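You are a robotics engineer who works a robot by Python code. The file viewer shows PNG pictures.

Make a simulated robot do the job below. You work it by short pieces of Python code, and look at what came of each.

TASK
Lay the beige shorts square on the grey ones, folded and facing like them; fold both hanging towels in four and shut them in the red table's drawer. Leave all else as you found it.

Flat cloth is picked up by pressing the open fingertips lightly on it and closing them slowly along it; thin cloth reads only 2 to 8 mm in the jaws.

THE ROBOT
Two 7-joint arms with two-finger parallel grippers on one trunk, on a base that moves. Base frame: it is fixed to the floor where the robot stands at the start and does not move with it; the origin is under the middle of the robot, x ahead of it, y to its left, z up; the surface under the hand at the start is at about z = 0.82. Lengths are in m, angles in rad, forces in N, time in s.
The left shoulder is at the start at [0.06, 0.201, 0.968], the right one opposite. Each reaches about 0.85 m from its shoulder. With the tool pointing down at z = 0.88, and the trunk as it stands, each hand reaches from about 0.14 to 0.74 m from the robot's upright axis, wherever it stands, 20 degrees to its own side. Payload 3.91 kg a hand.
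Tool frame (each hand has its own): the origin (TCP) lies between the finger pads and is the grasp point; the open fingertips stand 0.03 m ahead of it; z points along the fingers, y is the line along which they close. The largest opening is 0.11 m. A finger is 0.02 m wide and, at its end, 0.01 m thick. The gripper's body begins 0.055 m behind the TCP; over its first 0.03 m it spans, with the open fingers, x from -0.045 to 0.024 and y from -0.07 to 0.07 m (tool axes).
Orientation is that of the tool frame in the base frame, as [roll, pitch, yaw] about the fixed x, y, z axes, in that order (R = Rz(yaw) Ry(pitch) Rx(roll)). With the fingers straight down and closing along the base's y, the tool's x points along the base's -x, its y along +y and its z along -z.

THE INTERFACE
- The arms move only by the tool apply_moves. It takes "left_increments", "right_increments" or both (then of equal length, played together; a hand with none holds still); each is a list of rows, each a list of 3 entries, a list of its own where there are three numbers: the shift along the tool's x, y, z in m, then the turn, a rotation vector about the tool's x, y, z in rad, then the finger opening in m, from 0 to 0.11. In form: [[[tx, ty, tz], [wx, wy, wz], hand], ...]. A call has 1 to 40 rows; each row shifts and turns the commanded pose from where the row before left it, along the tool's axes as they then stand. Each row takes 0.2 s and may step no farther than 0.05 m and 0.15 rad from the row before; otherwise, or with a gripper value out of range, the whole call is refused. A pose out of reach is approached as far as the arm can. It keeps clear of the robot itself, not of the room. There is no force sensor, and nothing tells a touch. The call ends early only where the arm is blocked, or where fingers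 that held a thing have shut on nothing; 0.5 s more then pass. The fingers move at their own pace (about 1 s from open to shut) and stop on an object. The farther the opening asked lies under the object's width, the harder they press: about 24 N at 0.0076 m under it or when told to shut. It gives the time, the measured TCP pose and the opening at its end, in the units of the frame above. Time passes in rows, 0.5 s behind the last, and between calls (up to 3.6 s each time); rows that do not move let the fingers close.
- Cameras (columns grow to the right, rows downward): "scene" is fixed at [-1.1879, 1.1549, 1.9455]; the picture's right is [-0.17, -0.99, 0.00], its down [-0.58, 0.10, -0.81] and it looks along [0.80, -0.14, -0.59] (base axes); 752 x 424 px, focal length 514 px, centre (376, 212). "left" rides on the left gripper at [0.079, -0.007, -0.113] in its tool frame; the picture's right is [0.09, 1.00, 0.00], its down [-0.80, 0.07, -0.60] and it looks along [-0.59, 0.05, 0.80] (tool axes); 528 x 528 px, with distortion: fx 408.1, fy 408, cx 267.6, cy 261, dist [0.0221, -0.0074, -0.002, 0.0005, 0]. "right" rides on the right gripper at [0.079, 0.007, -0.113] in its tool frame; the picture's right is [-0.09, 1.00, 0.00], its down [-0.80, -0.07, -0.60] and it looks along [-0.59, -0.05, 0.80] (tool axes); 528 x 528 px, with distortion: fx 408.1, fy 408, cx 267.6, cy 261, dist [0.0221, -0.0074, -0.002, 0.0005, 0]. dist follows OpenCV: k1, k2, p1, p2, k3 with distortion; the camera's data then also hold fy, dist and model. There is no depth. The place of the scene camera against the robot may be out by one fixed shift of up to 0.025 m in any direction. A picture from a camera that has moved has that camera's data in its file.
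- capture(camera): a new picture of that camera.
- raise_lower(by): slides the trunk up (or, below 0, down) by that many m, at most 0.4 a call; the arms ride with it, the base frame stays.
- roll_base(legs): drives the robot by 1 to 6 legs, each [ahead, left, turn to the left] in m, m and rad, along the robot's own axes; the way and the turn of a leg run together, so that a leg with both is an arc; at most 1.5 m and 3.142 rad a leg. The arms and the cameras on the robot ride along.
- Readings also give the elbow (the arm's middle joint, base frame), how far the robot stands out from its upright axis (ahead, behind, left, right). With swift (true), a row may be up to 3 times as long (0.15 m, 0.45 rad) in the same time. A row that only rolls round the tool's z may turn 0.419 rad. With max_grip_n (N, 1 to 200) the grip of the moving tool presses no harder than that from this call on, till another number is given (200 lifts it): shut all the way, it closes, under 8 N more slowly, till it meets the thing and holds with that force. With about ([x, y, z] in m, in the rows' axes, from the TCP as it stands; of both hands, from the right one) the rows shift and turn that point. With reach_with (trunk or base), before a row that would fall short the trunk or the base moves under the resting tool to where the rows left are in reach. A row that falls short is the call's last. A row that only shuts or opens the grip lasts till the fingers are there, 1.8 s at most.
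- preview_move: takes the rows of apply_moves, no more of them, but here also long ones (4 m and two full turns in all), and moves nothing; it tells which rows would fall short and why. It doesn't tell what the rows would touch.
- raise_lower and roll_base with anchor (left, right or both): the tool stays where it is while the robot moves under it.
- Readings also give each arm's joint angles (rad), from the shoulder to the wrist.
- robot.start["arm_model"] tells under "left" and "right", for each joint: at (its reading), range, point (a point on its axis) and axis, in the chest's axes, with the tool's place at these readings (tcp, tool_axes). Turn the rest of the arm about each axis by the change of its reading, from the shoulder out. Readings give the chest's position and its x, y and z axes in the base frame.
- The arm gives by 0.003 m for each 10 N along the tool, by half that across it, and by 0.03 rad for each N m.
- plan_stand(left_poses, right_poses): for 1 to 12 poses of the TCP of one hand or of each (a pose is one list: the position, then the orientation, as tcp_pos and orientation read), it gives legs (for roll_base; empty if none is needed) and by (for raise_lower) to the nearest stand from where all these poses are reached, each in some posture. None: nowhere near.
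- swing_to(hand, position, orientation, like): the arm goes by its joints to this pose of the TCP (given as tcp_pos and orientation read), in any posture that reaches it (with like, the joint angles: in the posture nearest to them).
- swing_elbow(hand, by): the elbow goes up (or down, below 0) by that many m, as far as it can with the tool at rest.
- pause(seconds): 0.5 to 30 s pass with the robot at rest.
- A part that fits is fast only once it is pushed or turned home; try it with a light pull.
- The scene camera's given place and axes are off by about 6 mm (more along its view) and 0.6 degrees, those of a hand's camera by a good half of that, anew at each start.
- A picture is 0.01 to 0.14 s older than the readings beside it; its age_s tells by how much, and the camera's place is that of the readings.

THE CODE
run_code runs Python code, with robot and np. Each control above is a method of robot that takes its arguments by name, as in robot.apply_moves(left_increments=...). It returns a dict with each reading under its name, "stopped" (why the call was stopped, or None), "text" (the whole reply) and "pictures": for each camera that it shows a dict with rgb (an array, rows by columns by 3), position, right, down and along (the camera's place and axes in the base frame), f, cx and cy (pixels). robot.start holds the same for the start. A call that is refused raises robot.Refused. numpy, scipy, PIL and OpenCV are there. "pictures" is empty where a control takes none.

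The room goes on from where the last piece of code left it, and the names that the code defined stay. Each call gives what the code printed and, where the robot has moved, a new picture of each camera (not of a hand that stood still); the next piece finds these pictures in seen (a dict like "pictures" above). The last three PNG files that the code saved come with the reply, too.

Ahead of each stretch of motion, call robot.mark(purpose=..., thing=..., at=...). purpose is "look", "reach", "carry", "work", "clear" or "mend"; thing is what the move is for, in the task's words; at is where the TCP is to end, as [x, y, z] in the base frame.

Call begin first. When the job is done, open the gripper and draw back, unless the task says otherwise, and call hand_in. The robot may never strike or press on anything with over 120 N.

Request:
begin()

```text
The code runs in /workdir/runs/start0.
time_s: 0.0
left_tcp_pos: [0.5066, 0.0288, 0.8712]
left_orientation: [3.14, 0.0, 3.141]
left_opening: 0.1101
left_joint angles: [-0.412, 0.796, 0.016, 1.44, -0.377, 1.084, 0.63]
left_elbow: [0.281, 0.192, 1.223]
right_tcp_pos: [0.4182, -0.2866, 0.9268]
right_orientation: [3.14, -0.002, -3.142]
right_opening: 0.1101
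right_joint angles: [0.384, 0.255, 0.379, 1.812, -0.492, 1.136, 0.204]
right_elbow: [0.139, -0.344, 1.264]
trunk travel left (down, up): [-0.412, 0.178]
robot x, y, heading: [0.0025, 0.0034, -0.002]
stands out: [0.56, 0.29, 0.29, 0.41]
chest position: [0.0018, -0.0007, 0.9676]
chest axes: [[1.0, 0.0, -0.002], [0.0, 1.0, 0.0007], [0.002, -0.0007, 1.0]]
at 0 s; pictures: scene, right, left
```

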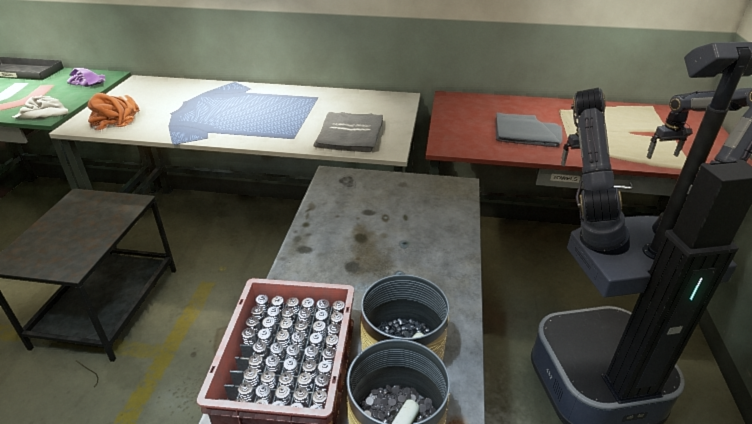

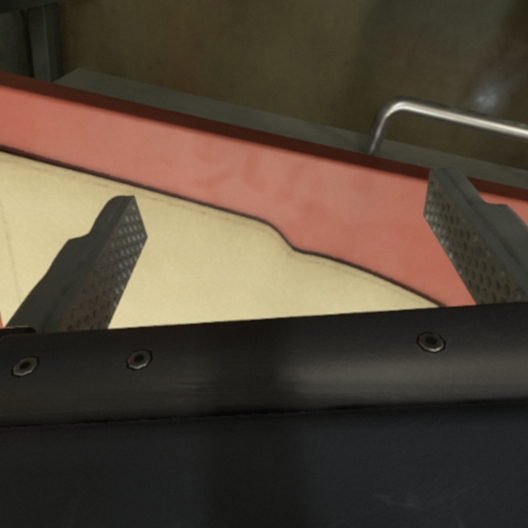

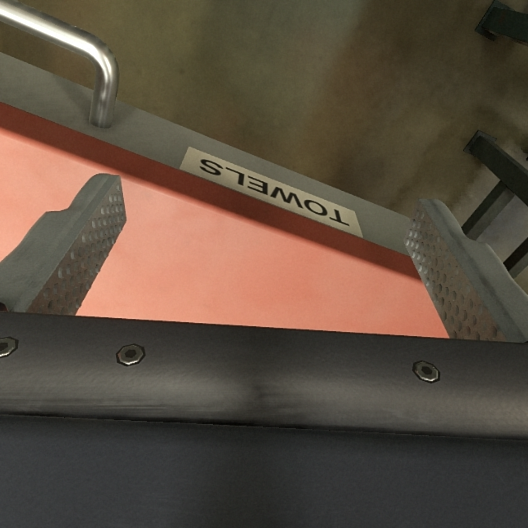

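```python
from PIL import Image
import cv2, json
st=robot.start
print(st.keys())
print(st['text'])
p=st['pictures']['scene']
print({k:v for k,v in p.items() if k!='rgb'})
for h in ['left','right']:
    print({k:v for k,v in st['pictures'][h].items() if k!='rgb'})
print(st['arm_model'])
im=Image.fromarray(p['rgb'])
im.crop((400,20,752,260)).resize((352*4,240*4),Image.LANCZOS).save('a.png')
im.resize((752*2,424*2),Image.LANCZOS).save('b.png')
```

```text
dict_keys(['stopped', 'text', 'time_s', 'left_tcp_pos', 'left_orientation', 'left_opening', 'left_joint angles', 'left_elbow', 'right_tcp_pos', 'right_orientation', 'right_opening', 'right_joint angles', 'right_elbow', 'trunk travel left (down, up)', 'robot x, y, heading', 'stands out', 'chest position', 'chest axes', 'pictures', 'arm_model'])
time_s: 0.0
left_tcp_pos: [0.5066, 0.0288, 0.8712]
left_orientation: [3.14, 0.0, 3.141]
left_opening: 0.1101
left_joint angles: [-0.412, 0.796, 0.016, 1.44, -0.377, 1.084, 0.63]
left_elbow: [0.281, 0.192, 1.223]
right_tcp_pos: [0.4182, -0.2866, 0.9268]
right_orientation: [3.14, -0.002, -3.142]
right_opening: 0.1101
right_joint angles: [0.384, 0.255, 0.379, 1.812, -0.492, 1.136, 0.204]
right_elbow: [0.139, -0.344, 1.264]
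trunk travel left (down, up): [-0.412, 0.178]
robot x, y, heading: [0.0025, 0.0034, -0.002]
stands out: [0.56, 0.29, 0.29, 0.41]
chest position: [0.0018, -0.0007, 0.9676]
chest axes: [[1.0, 0.0, -0.002], [0.0, 1.0, 0.0007], [0.002, -0.0007, 1.0]]
{'position': array([-1.1879,  1.1549,  1.9455]), 'right': array([-0.1695, -0.9855,  0.    ]), 'down': array([-0.5789,  0.0996, -0.8093]), 'along': array([ 0.7976, -0.1372, -0.5874]), 'f': 514.1, 'cx': 376.0, 'cy': 212.0, 'age_s': 0.053}
{'position': array([0.4276, 0.0222, 0.9849]), 'right': array([-0.0878,  0.9961,  0.0032]), 'down': array([0.8008, 0.0687, 0.5951]), 'along': array([ 0.5925,  0.0547, -0.8037]), 'f': 408.1, 'cx': 267.6, 'cy': 261.0, 'fy': 408.0, 'dist': array([ 0.0221, -0.0074, -0.002 ,  0.0005,  0.    ]), 'model': 'radial', 'age_s': 0.02}
{'position': array([ 0.339 , -0.2798,  1.0391]), 'right': array([0.0878, 0.9961, 0.0028]), 'down': array([ 0.8019, -0.0724,  0.593 ]), 'along': array([ 0.5909, -0.0499, -0.8052]), 'f': 408.1, 'cx': 267.6, 'cy': 261.0, 'fy': 408.0, 'dist': array([ 0.0221, -0.0074, -0.002 ,  0.0005,  0.    ]), 'model': 'radial', 'age_s': 0.021}
{'left': {'at': [-0.41137, 0.79604, 0.01606, 1.44025, -0.37699, 1.08315, 0.63076], 'range': [[-2.25147, 2.25147], [-1.46608, 2.05949], [-2.56563, 2.56563], [0.03491, 2.6529], [-2.86234, 2.86234], [-2.00713, 2.00713], [-3.00197, 3.00197]], 'point': [[0.0584, 0.1468, -0.1509], [0.0581, 0.2021, 0.0002], [0.1244, 0.1993, 0.0769], [0.279, 0.1926, 0.2559], [0.3504, 0.1406, 0.2094], [0.5022, 0.03, 0.1107], [0.5026, 0.03, 0.0407]], 'axis': [[-0.0018, 0.3436, 0.9391], [0.4005, 0.8608, -0.3141], [-0.6535, 0.028, -0.7564], [0.4107, 0.8525, -0.3233], [-0.7155, 0.5212, 0.4652], [0.5899, 0.8075, 0.0027], [-0.0046, 0.0, 1.0]], 'slides': [False, False, False, False, False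, False, False], 'tcp': [0.5032, 0.03, -0.0943], 'tool_axes': [[-1.0, 0.0003, -0.0046], [0.0003, 1.0, 0.0], [0.0046, 0.0, -1.0]]}, 'right': {'at': [0.3838, 0.25464, 0.37926, 1.81148, -0.49218, 1.13621, 0.20438], 'range': [[-2.25147, 2.25147], [-1.46608, 2.05949], [-2.56563, 2.56563], [0.03491, 2.6529], [-2.86234, 2.86234], [-2.00713, 2.00713], [-3.00197, 3.00197]], 'point': [[0.0584, -0.1456, -0.1507], [0.0581, -0.2007, 0.0005], [0.0816, -0.2433, 0.0895], [0.1365, -0.3426, 0.2971], [0.2253, -0.3243, 0.2553], [0.414, -0.2852, 0.1665], [0.4142, -0.2853, 0.0965]], 'axis': [[0.0018, 0.3422, -0.9396], [0.3738, 0.8713, 0.3181], [0.2319, -0.4198, 0.8775], [0.0148, 0.9035, 0.4284], [0.8893, 0.1839, -0.4186], [-0.2029, 0.9792, -0.0009], [0.0028, -0.0003, -1.0]], 'slides': [False, False, False, False, False, False, False], 'tcp': [0.4145, -0.2853, -0.0385], 'tool_axes': [[-1.0, 0.0001, -0.0028], [0.0001, 1.0, -0.0003], [0.0028, -0.0003, -1.0]]}}
at 0 s; pictures: a.png, b.png
```

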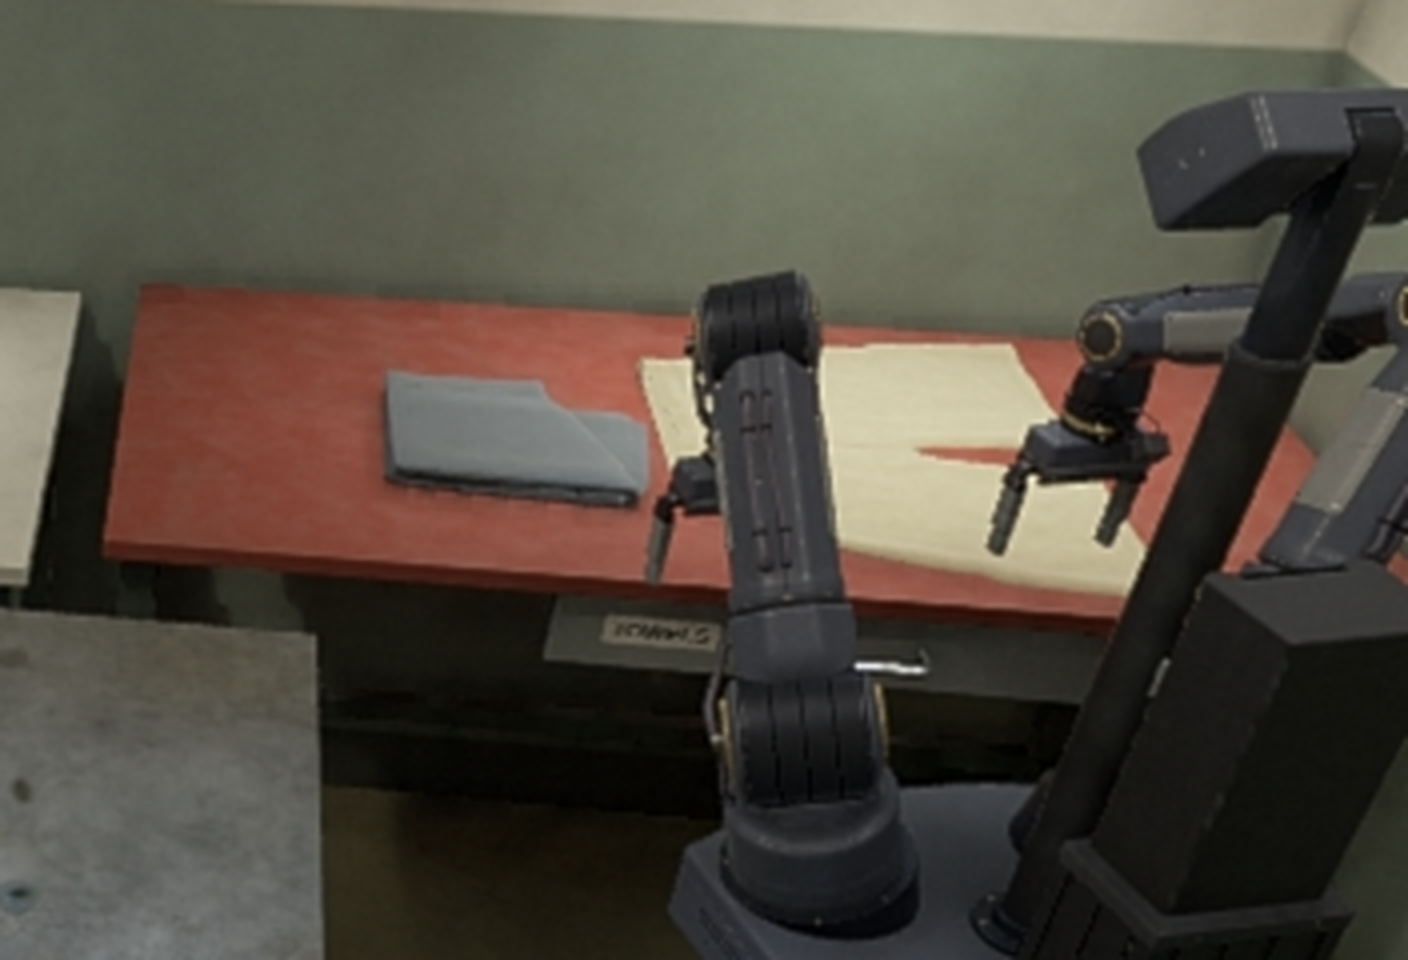

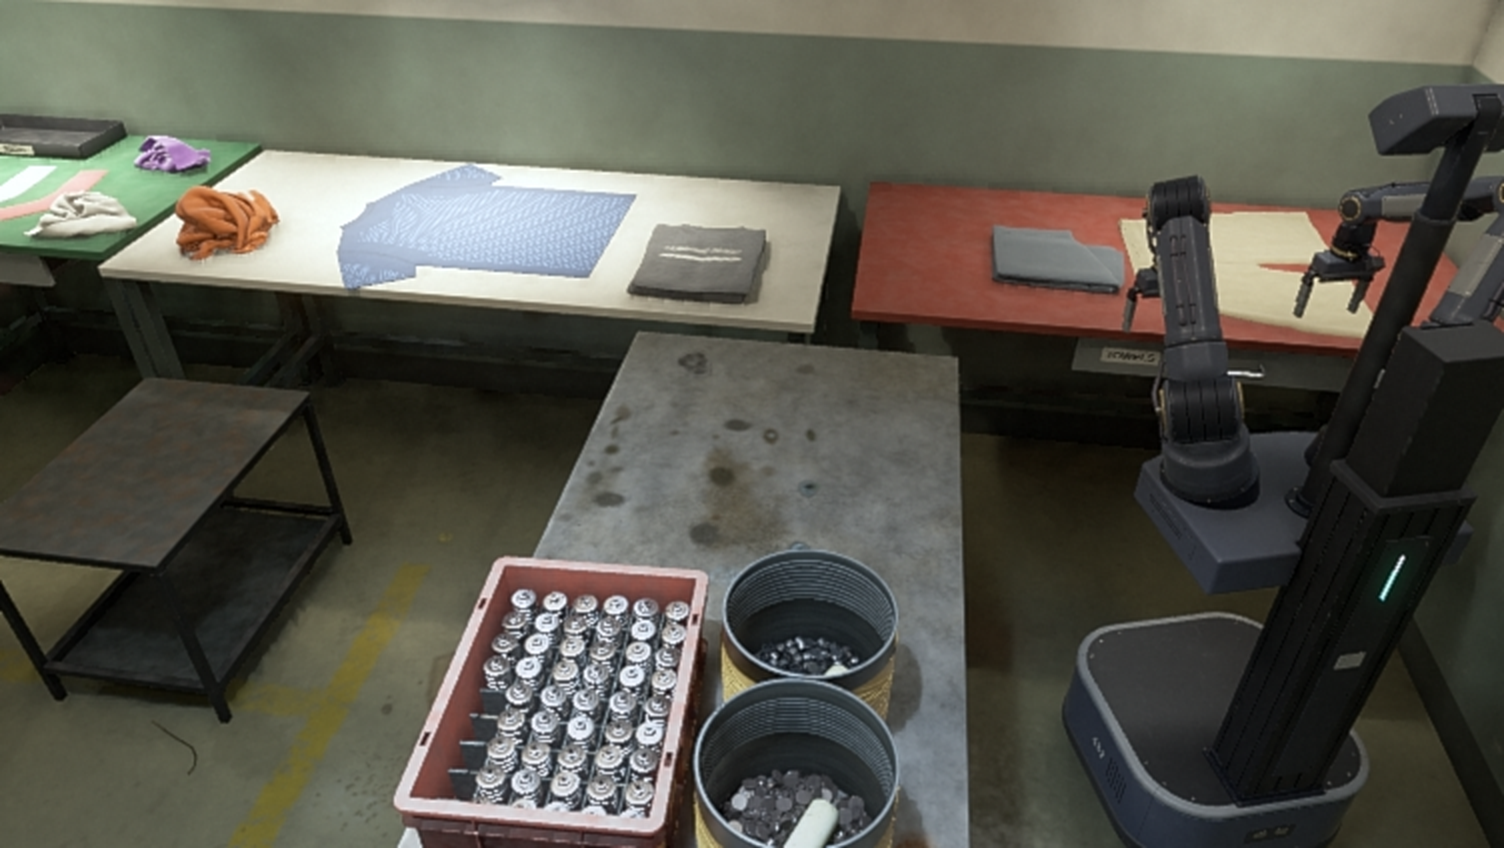

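```python
from scipy.spatial.transform import Rotation as Rot
from PIL import ImageDraw
def proj(p,P):
    P=np.asarray(P,float); d=P-p['position']
    x=d@p['right']; y=d@p['down']; z=d@p['along']
    z=np.where(z>1e-4,z,np.nan)
    x=x/z;y=y/z
    if 'dist' in p:
        k1,k2,p1,p2,k3=p['dist']; r2=x*x+y*y
        bad=r2>1.2
        rad=1+k1*r2+k2*r2*r2+k3*r2**3
        x,y=x*rad+2*p1*x*y+p2*(r2+2*x*x), y*rad+p1*(r2+2*y*y)+2*p2*x*y
        x=np.where(bad,np.nan,x)
    return np.stack([p['cx']+p['f']*x,p['cy']+p.get('fy',p['f'])*y],-1)
def ray(p,u,v):
    if 'dist' in p:
        K=np.array([[p['f'],0,p['cx']],[0,p['fy'],p['cy']],[0,0,1]])
        x,y=cv2.undistortPoints(np.array([[[u,v]]],float),K,np.array(p['dist']))[0,0]
    else:
        x=(u-p['cx'])/p['f'];y=(v-p['cy'])/p['f']
    d=p['along']+x*p['right']+y*p['down']
    return d/np.linalg.norm(d)
def onz(p,u,v,z=0.82):
    d=ray(p,u,v); return p['position']+d*(z-p['position'][2])/d[2]
def tri(obs):
    A=np.zeros((3,3));b=np.zeros(3)
    for p,u,v in obs:
        d=ray(p,u,v);M=np.eye(3)-np.outer(d,d);A+=M;b+=M@p['position']
    X=np.linalg.solve(A,b)
    return X,[float(np.linalg.norm(np.cross(X-p['position'],ray(p,u,v)))) for p,u,v in obs]
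def top(p,xr,yr,z=0.82,res=0.002,grid=0.1,name=None):
    xs=np.arange(xr[1],xr[0],-res);ys=np.arange(yr[1],yr[0],-res)
    X,Y=np.meshgrid(xs,ys,indexing='ij')
    uv=proj(p,np.stack([X,Y,np.full_like(X,z)],-1))
    uv=np.nan_to_num(uv,nan=-10).astype(np.float32)
    o=cv2.remap(p['rgb'],uv[...,0],uv[...,1],cv2.INTER_CUBIC)
    im=Image.fromarray(o)
    if grid:
        d=ImageDraw.Draw(im,'RGBA')
        for x in np.arange(np.ceil(xr[0]/grid)*grid,xr[1],grid):
            r=(xr[1]-x)/res; d.line([(0,r),(im.width,r)],fill=(0,255,255,70)); d.text((2,r),'%.2f'%x,fill=(255,255,0,255))
        for y in np.arange(np.ceil(yr[0]/grid)*grid,yr[1],grid):
            c=(yr[1]-y)/res; d.line([(c,0),(c,im.height)],fill=(0,255,255,70)); d.text((c+2,2),'%.2f'%y,fill=(255,255,0,255))
    if name: im.save(name)
    return im
P0=st['pictures']
top(P0['scene'],(-0.4,1.4),(-1.0,1.2),name='a.png',res=0.0016)
top(P0['left'],(0.2,0.9),(-0.6,0.4),name='b.png',res=0.001)
top(P0['right'],(0.2,0.9),(-0.6,0.4),name='c.png',res=0.001)
```

```text
at 0 s; pictures: a.png, b.png, c.png
```

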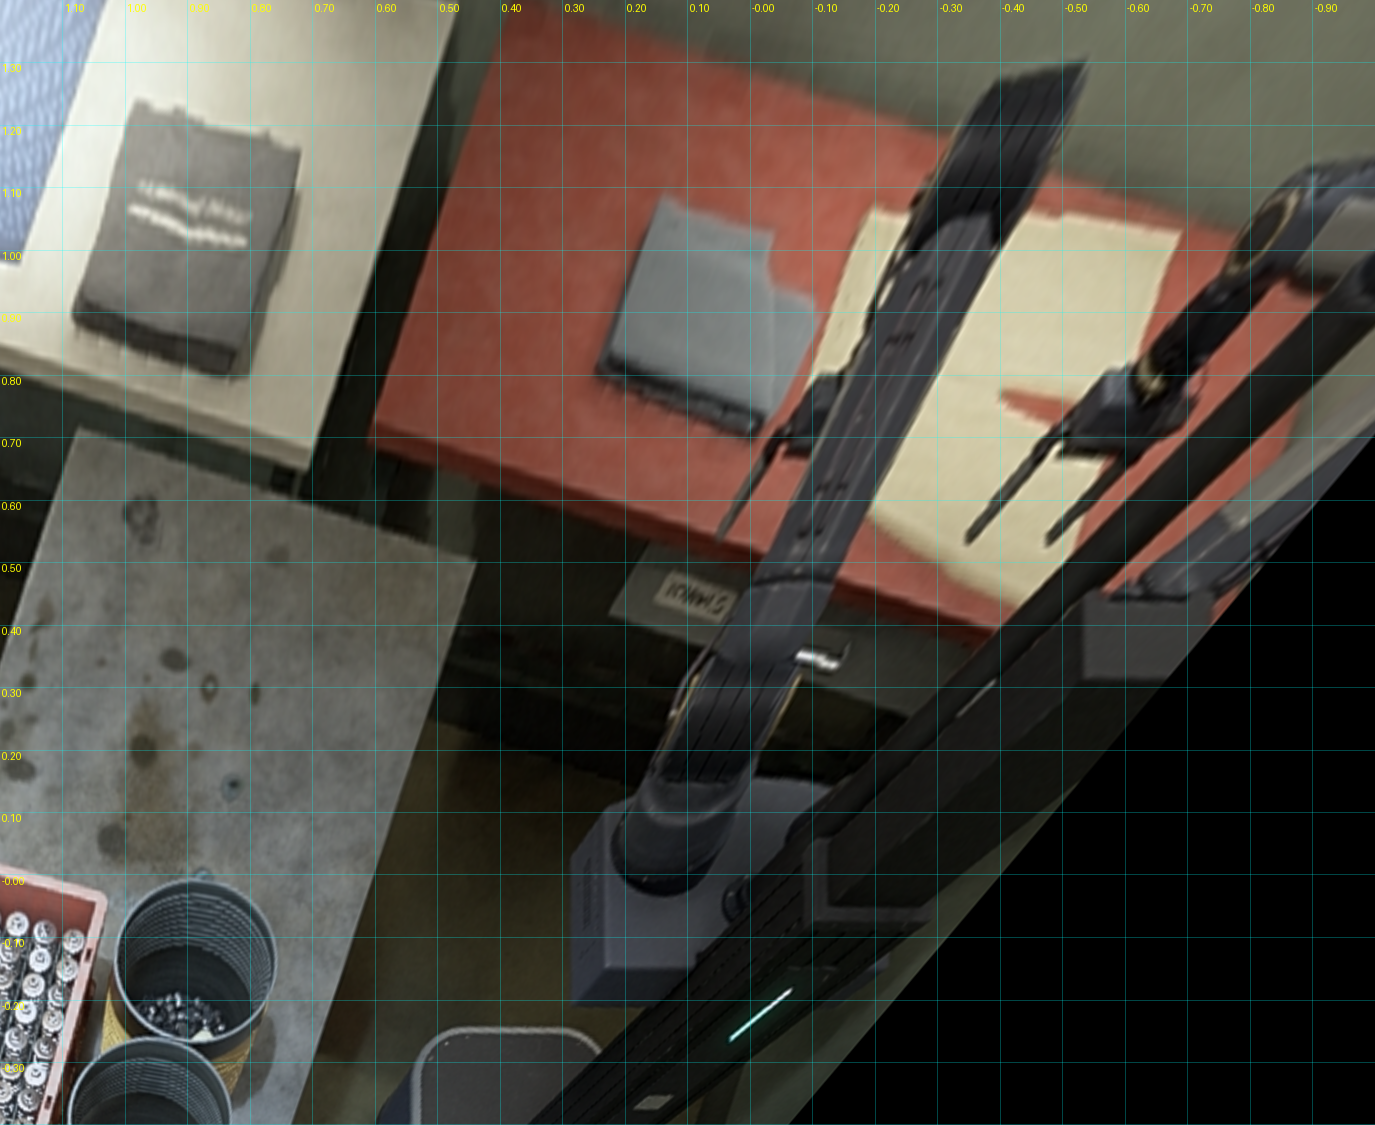

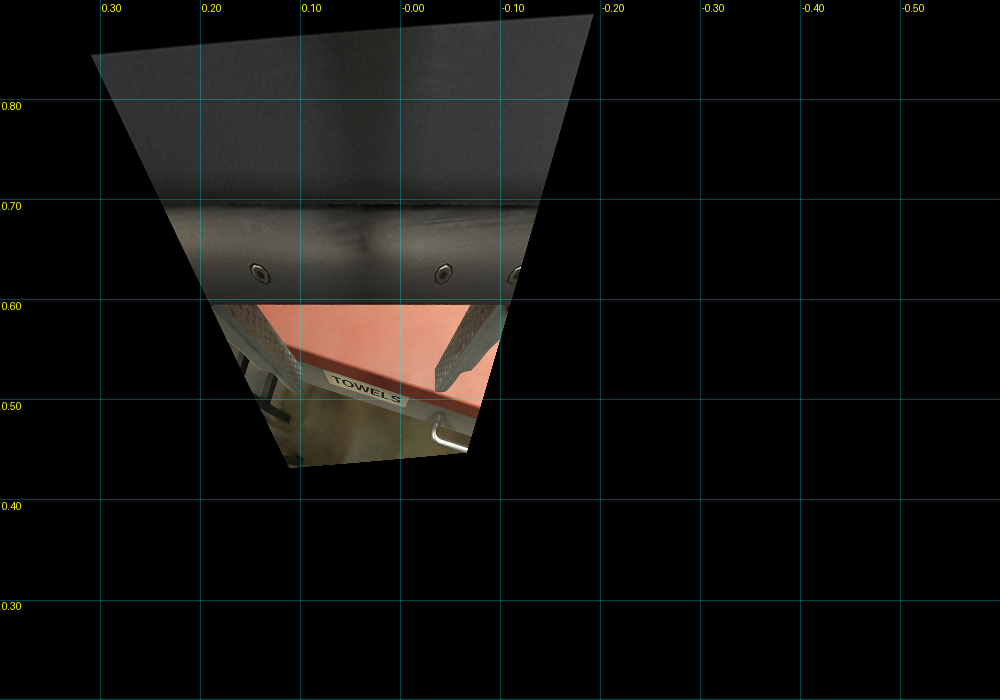

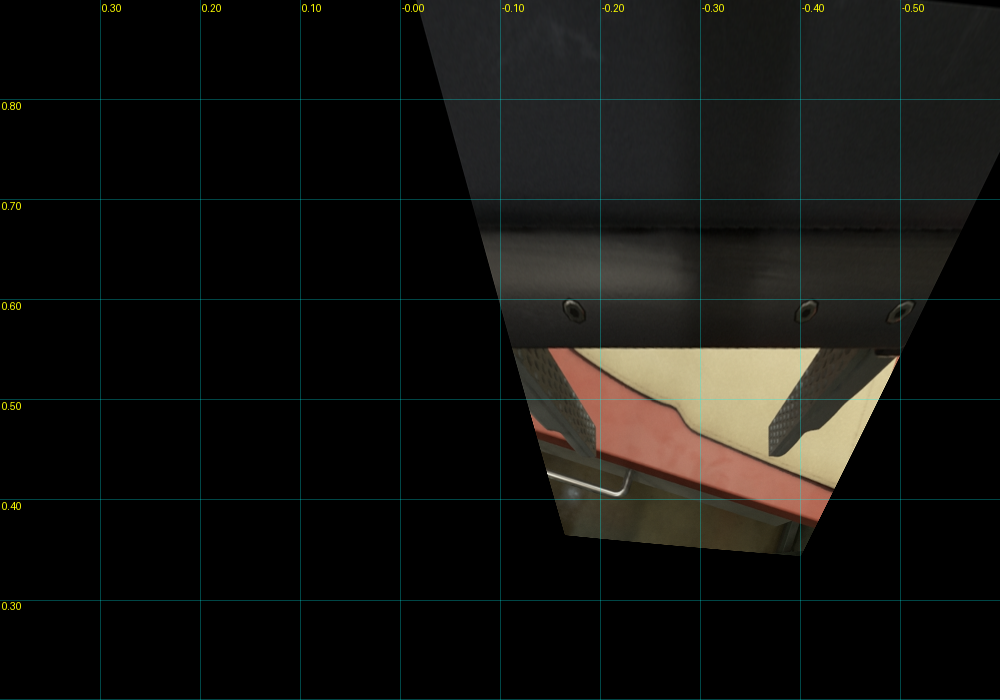

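```python
S=P0['scene']
def ony(p,u,v,y):
    d=ray(p,u,v); return p['position']+d*(y-p['position'][1])/d[1]
Image.fromarray(S['rgb']).crop((510,160,752,424)).resize((242*4,264*4),Image.LANCZOS).point(lambda v:min(255,int(255*(v/255)**0.6))).save('a.png')
for uv in [(567,247),(606,281),(606,296),(570,232)]: print(uv,ony(S,*uv,0.28))
th=np.radians(-17)
def UV(P): 
    P=np.asarray(P); return np.array([np.cos(th)*P[0]+np.sin(th)*P[1],-np.sin(th)*P[0]+np.cos(th)*P[1],P[2]])
for uv in [(426,156),(435,91),(728,134),(678,170),(718,107)]: print('tbl',uv,UV(onz(S,*uv)).round(3))
for uv in [(702,312),(740,375),(490,215),(525,220)]: print('floor',uv,UV(onz(S,*uv,0)).round(3))
for uv in [(318,166),(479,178),(483,420)]: print('grey',uv,UV(onz(S,*uv,0.8)).round(3))
for a,b in [((0,101),(410,254)),]: print(onz(P0['left'],*a),onz(P0['left'],*b))
print(onz(P0['left'],0,127),onz(P0['left'],415,278))
print(onz(P0['right'],0,83),onz(P0['right'],527,201))
```

```text
(567, 247) [0.03702694 0.28       0.81345895]
(606, 281) [-0.19007962  0.28        0.86719821]
(606, 296) [-0.21122142  0.28        0.82484908]
(570, 232) [0.04357518 0.28       0.87374858]
tbl (426, 156) [0.507 0.788 0.82 ]
tbl (435, 91) [1.233 0.773 0.82 ]
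tbl (728, 134) [ 0.894 -0.614  0.82 ]
tbl (678, 170) [ 0.522 -0.268  0.82 ]
tbl (718, 107) [ 1.208 -0.69   0.82 ]
floor (702, 312) [ 0.536 -0.657  0.   ]
floor (740, 375) [ 0.157 -0.681  0.   ]
floor (490, 215) [1.245 0.368 0.   ]
floor (525, 220) [1.219 0.152 0.   ]
grey (318, 166) [0.397 1.248 0.8  ]
grey (479, 178) [0.386 0.56  0.8  ]
grey (483, 420) [-0.731  0.589  0.8  ]
[ 0.4816866  -0.07619795  0.82      ] [0.53889434 0.10337324 0.82      ]
[ 0.49199998 -0.07924899  0.82      ] [0.55363146 0.11045671 0.82      ]
[ 0.37802057 -0.41692145  0.82      ] [ 0.46956643 -0.13499266  0.82      ]
at 0 s; pictures: a.png
```

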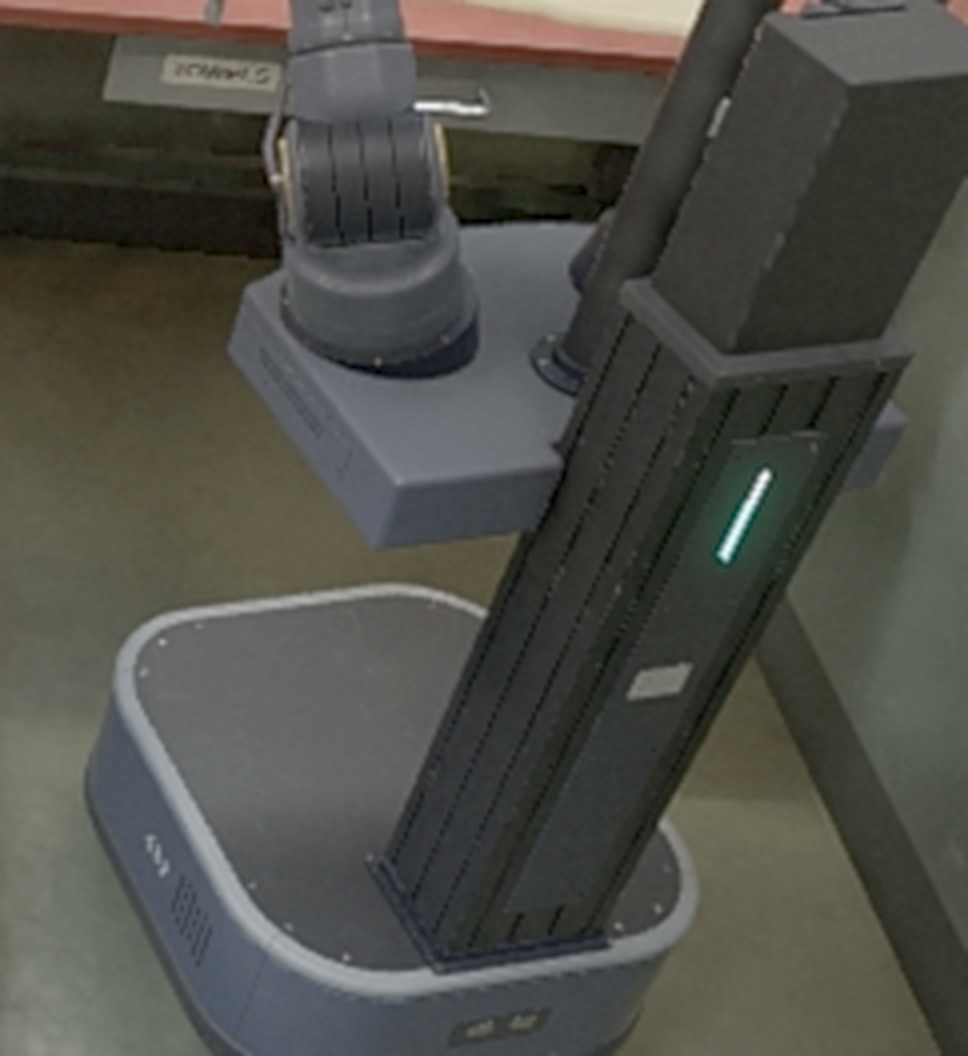

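```python
from scipy.spatial.transform import Slerp
from scipy.interpolate import PchipInterpolator
th=np.radians(-18)
RW=Rot.from_euler('z',th)
def B(p): return RW.apply(np.asarray(p,float))      # work frame (u into table, v left) -> base
def W(p): return RW.inv().apply(np.asarray(p,float))
D0=Rot.from_matrix(np.diag([-1.,1,-1]))
def ori(yaw=0,pitch=0,roll=0,spin=0):
    # work-frame orientation; degrees. pitch>0 fingers lean ahead, roll>0 fingers lean left; spin about tool z
    return Rot.from_euler('z',yaw,degrees=True)*Rot.from_euler('y',-pitch,degrees=True)*Rot.from_euler('x',roll,degrees=True)*D0*Rot.from_euler('z',spin,degrees=True)
last={'r':st}
def upd(r):
    last['r']=r
    if r.get('stopped'): print('STOPPED:',r['stopped'])
    return r
def cur(h):
    r=last['r']; return W(r[h+'_tcp_pos']), RW.inv()*Rot.from_euler('xyz',r[h+'_orientation'])
def show():
    r=last['r']
    for h in ['left','right']:
        p,R=cur(h); M=R.as_matrix()
        print(h,p.round(4),'z',M[:,2].round(2),'y',M[:,1].round(2),'open',r[h+'_opening'],'q',r[h+'_joint angles'],'elb',W(r[h+'_elbow']).round(2))
    b=r['robot x, y, heading']; print('base',W([b[0],b[1],0]).round(3)[:2],round(np.degrees(b[2]-th),1),'trunk',r['trunk travel left (down, up)'],'out',r['stands out'],'t',r['time_s'])
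grip={'left':0.11,'right':0.11}
def wp(p):  # camera data into work frame
    q=dict(p)
    for k in ['position','right','down','along']: q[k]=W(p[k])
    return q
def path(h,wps,n,ease=True,start=None,ts=None):
    # wps: list of (pos,Rot or None,opening or None); returns n poses
    p0,R0=cur(h) if start is None else start
    ps=[np.array(p0)];Rs=[R0];gs=[grip[h]]
    for w in wps:
        ps.append(np.array(w[0],float)); Rs.append(w[1] if len(w)>1 and w[1] is not None else Rs[-1]); gs.append(w[2] if len(w)>2 and w[2] is not None else gs[-1])
    ps=np.array(ps)
    if ts is None:
        d=[max(np.linalg.norm(ps[i+1]-ps[i]),(Rs[i].inv()*Rs[i+1]).magnitude()/3,1e-4) for i in range(len(ps)-1)]
        t=np.r_[0,np.cumsum(d)];t/=t[-1]
    else: t=np.r_[0,ts]/ts[-1]
    s=np.arange(1,n+1)/n
    if ease: s=0.5*s+0.5*(3*s*s-2*s**3)
    s=np.clip(s,0,1)
    P=PchipInterpolator(t,ps)(s) if len(ps)>2 else ps[0]+np.outer(s,ps[1]-ps[0])
    Q=Slerp(t,Rot.concatenate(Rs))(s)
    G=np.interp(s,t,gs)
    return [(P[i],Q[i],float(G[i])) for i in range(n)]
def rows(h,poses,start=None):
    p,R=cur(h) if start is None else start
    out=[]
    for q,Q,g in poses:
        out.append([R.inv().apply(q-p).tolist(),(R.inv()*Q).as_rotvec().tolist(),float(np.clip(g,0,0.11))]); p,R=q,Q
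    return out
def okrows(rs,step,rot): return all(np.linalg.norm(r[0])<=step and np.linalg.norm(r[1])<=rot for r in rs)
def plan(L=None,R=None,step=0.048,rot=0.145,n=None,ease=True,ts=None):
    for k in ([n] if n else range(1,200)):
        rs={h:rows(h,path(h,w,k,ease,ts=ts)) for h,w in (('left',L),('right',R)) if w}
        if n or all(okrows(r,step,rot) for r in rs.values()): return rs
def run(rs,**kw):
    n=len(next(iter(rs.values())))
    for i in range(0,n,40):
        r=upd(robot.apply_moves(**{h+'_increments':v[i:i+40] for h,v in rs.items()},**kw))
        for h,v in rs.items(): grip[h]=v[i:i+40][-1][2]
        if r['stopped']: break
    return r
def prev(rs):
    r=robot.preview_move(**{h+'_increments':v[:40] for h,v in rs.items()}); print(r['text']); return r
def go(L=None,R=None,step=0.048,rot=0.145,n=None,ease=True,ts=None,**kw):
    return run(plan(L,R,step,rot,n,ease,ts),**kw)
def mark(purpose,thing,at): robot.mark(purpose=purpose,thing=thing,at=[float(x) for x in B(at)])
def cap(c):
    r=robot.capture(camera=c); return wp(r['pictures'][c])

mark('look','grey shorts',[0.7,0.25,1.25])
upd(robot.raise_lower(by=0.17)); show()
upd(robot.roll_base(legs=[[0.2*np.cos(th)*1.0,0.2*np.sin(th),th]])); show()
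```

```text
left [0.4734 0.1841 1.0404] z [-0.  0. -1.] y [-0.31  0.95  0.  ] open 0.1101 q [-0.412, 0.798, 0.014, 1.44, -0.377, 1.084, 0.63] elb [0.21 0.27 1.39]
right [ 0.4867 -0.1434  1.0959] z [-0.  0. -1.] y [-0.31  0.95  0.  ] open 0.1101 q [0.386, 0.257, 0.38, 1.812, -0.494, 1.136, 0.204] elb [ 0.24 -0.28  1.43]
base [0.001 0.004] 17.9 trunk [-0.582, 0.008] out [0.56, 0.29, 0.29, 0.41] t 2.6
left [ 0.6998 -0.0028  1.0424] z [ 0.  0. -1.] y [0. 1. 0.] open 0.1101 q [-0.414, 0.792, 0.014, 1.443, -0.377, 1.082, 0.632] elb [0.48 0.16 1.39]
right [ 0.6103 -0.3178  1.0979] z [ 0.  0. -1.] y [0. 1. 0.] open 0.1101 q [0.386, 0.251, 0.382, 1.815, -0.49, 1.136, 0.204] elb [ 0.33 -0.37  1.44]
base [ 0.197 -0.026] -0.3 trunk [-0.582, 0.008] out [0.56, 0.29, 0.29, 0.41] t 4.3
at 4 s; pictures: scene, right, left
```

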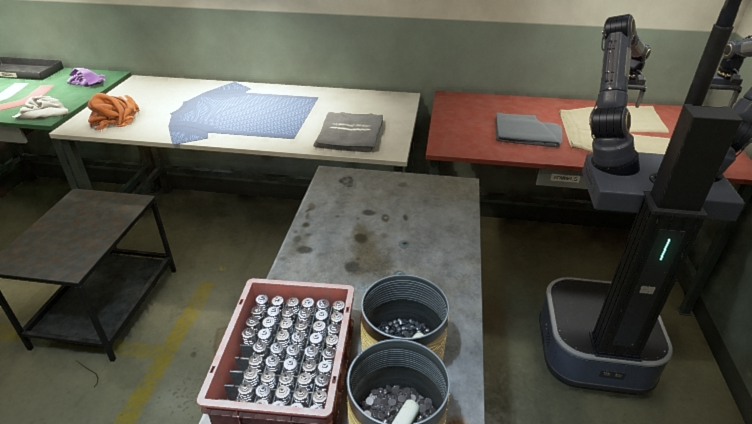

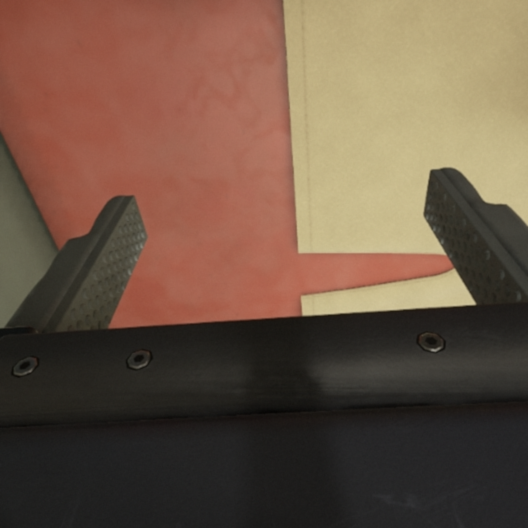

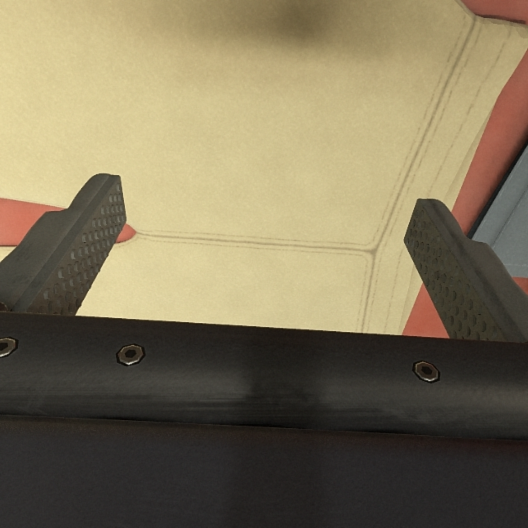

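```python
rs=plan(L=[([0.72,0.32,1.13],ori(0,2))],R=[([0.62,-0.12,1.36],ori(0,4))])
r=prev(rs)
```

```text
every row is in reach
at 4 s; pictures: scene
```

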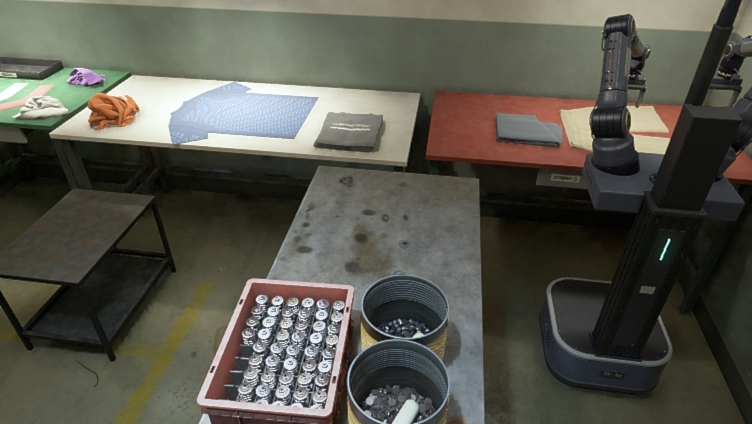

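```python
P1={k:wp(v) for k,v in seen.items()}
P1['left']=cap('left');P1['right']=cap('right')
run(rs); show()
P2={c:cap(c) for c in ['left','right','scene']}
top(P2['right'],(0.45,1.3),(-0.7,0.6),name='a.png',res=0.001)
top(P2['left'],(0.6,1.15),(0.0,0.65),z=0.835,name='b.png',res=0.0006,grid=0.05)
```

```text
left [0.7213 0.3201 1.1298] z [ 0.03 -0.   -1.  ] y [ 0.  1. -0.] open 0.1101 q [0.117, 0.48, -0.066, 1.292, -0.319, 1.285, -0.105] elb [0.41 0.29 1.41]
right [ 0.6222 -0.1195  1.3592] z [ 0.07  0.   -1.  ] y [0.01 1.   0.  ] open 0.1101 q [-0.274, 0.415, 0.583, 1.042, -0.541, 1.925, 0.684] elb [ 0.39 -0.3   1.44]
base [ 0.197 -0.026] -0.3 trunk [-0.582, 0.008] out [0.57, 0.29, 0.42, 0.35] t 7.2
at 7 s; pictures: scene, right, left, a.png, b.png
```

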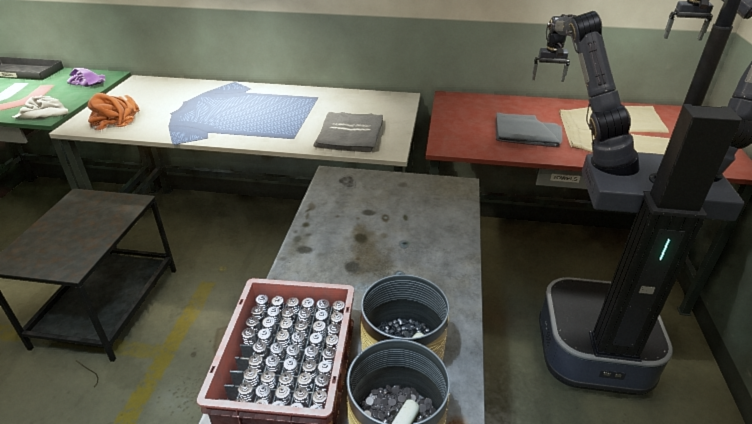

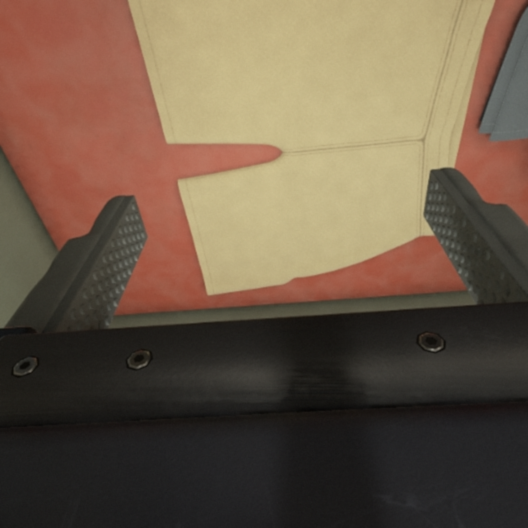

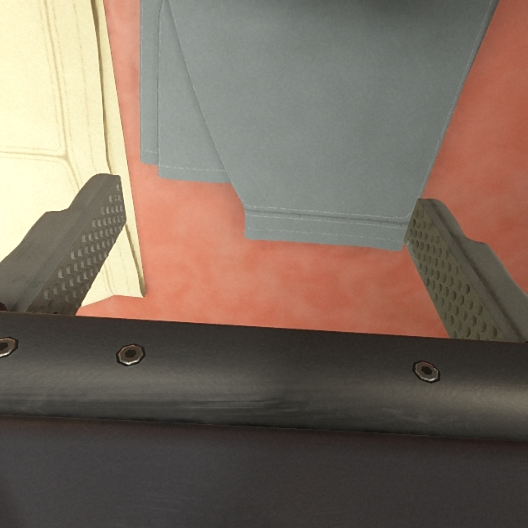

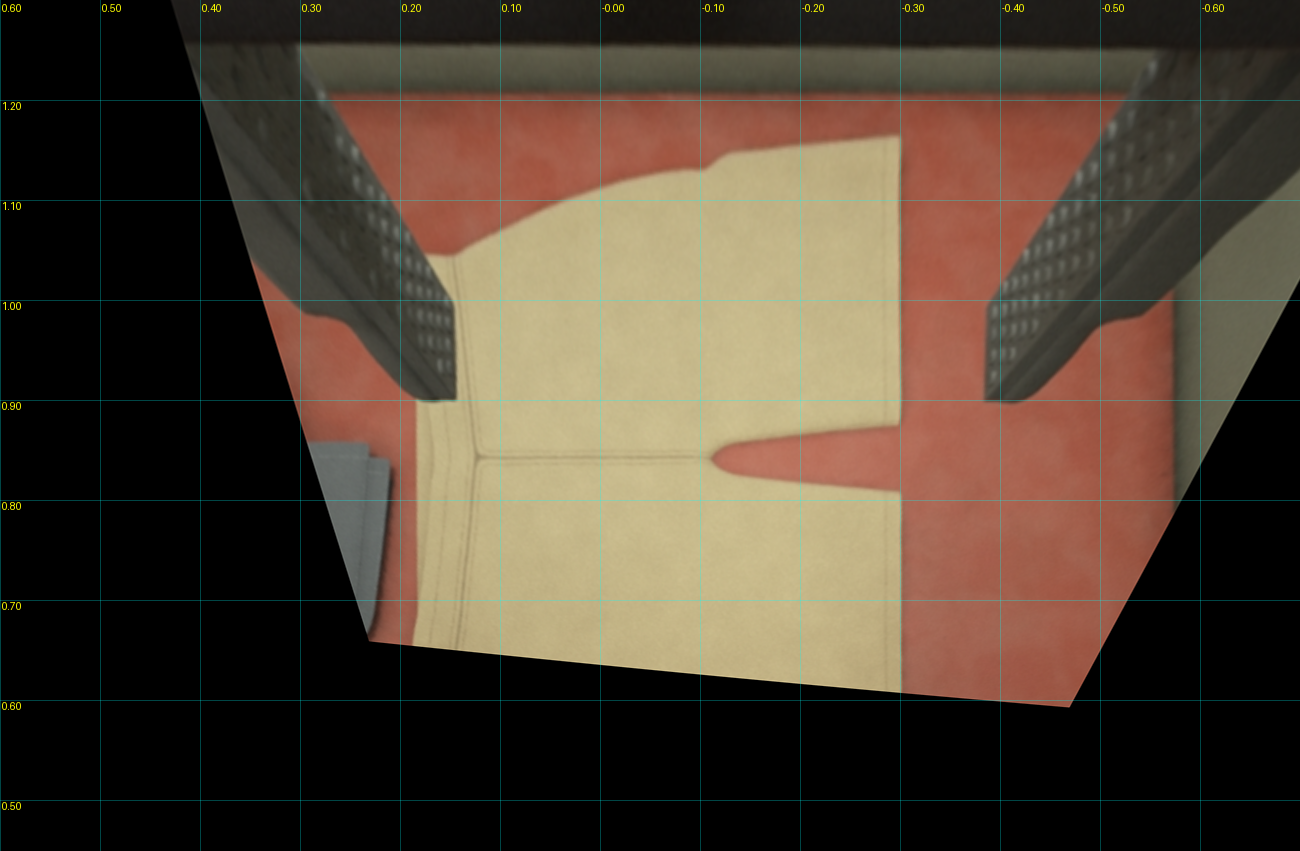

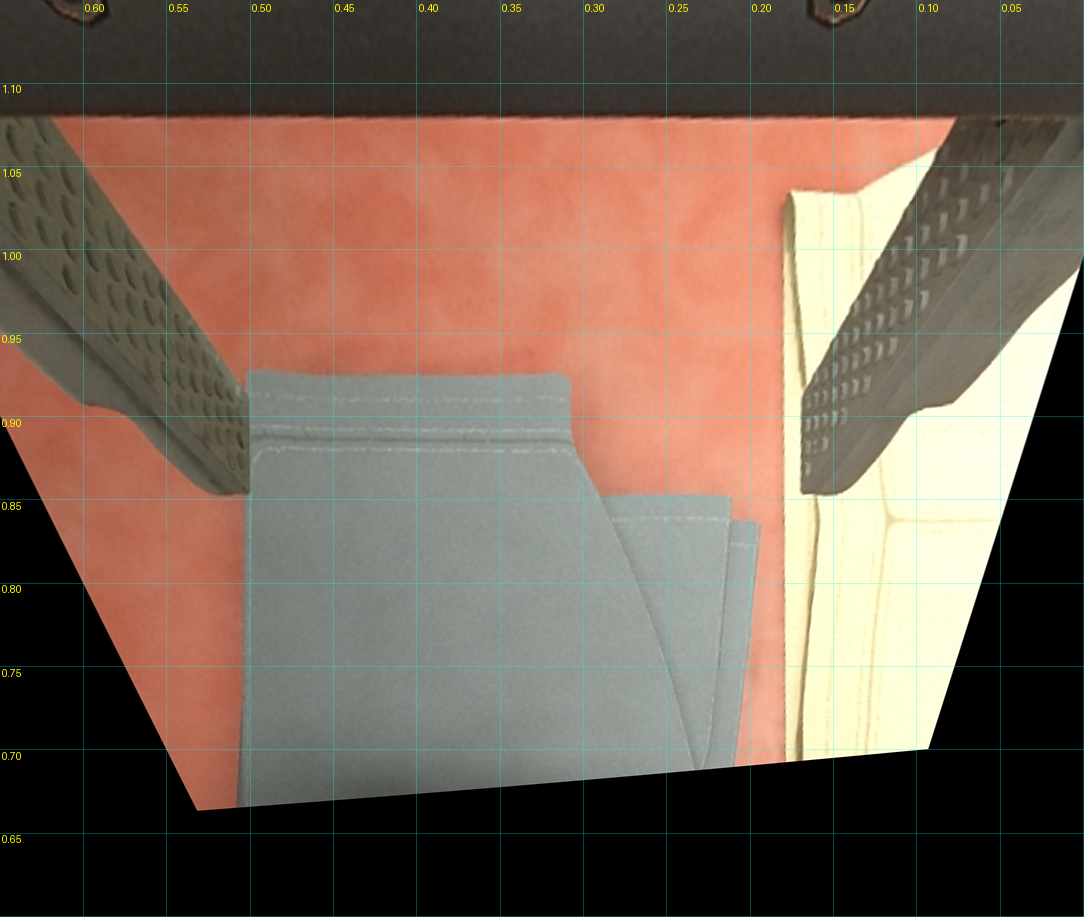

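```python
def crop(p,u,v,r=30,s=8):
    im=Image.fromarray(p['rgb']).crop((u-r,v-r,u+r,v+r)).resize((2*r*s,2*r*s),Image.BICUBIC)
    d=ImageDraw.Draw(im,'RGBA')
    for k in range(-(r//10)*10,r+1,10):
        c=(k+r+0.5)*s
        d.line([(c,0),(c,im.height)],fill=(0,255,255,60)); d.line([(0,c),(im.width,c)],fill=(0,255,255,60))
        d.text((c+2,2),str(u+k),fill=(255,0,255,255)); d.text((2,c+2),str(v+k),fill=(255,0,255,255))
    return im
def sheet(ims,name,cols=3):
    w=max(i.width for i in ims);h=max(i.height for i in ims)
    o=Image.new('RGB',(w*min(cols,len(ims)),h*((len(ims)+cols-1)//cols)))
    for k,i in enumerate(ims): o.paste(i,((k%cols)*w,(k//cols)*h))
    o.save(name)
sheet([crop(P1['right'],300,270),crop(P2['right'],170,160),crop(P1['left'],375,250),crop(P2['right'],425,140),crop(P2['left'],65,155),crop(P2['right'],490,130),crop(P2['left'],150,170),crop(P2['left'],250,235),crop(P2['left'],400,240)],'a.png')
Image.fromarray(P2['scene']['rgb']).crop((485,95,625,165)).resize((1400,700),Image.LANCZOS).save('b.png')
top(P2['scene'],(0.4,1.3),(-0.4,0.9),name='c.png',res=0.001)
```

```text
at 7 s; pictures: a.png, b.png, c.png
```

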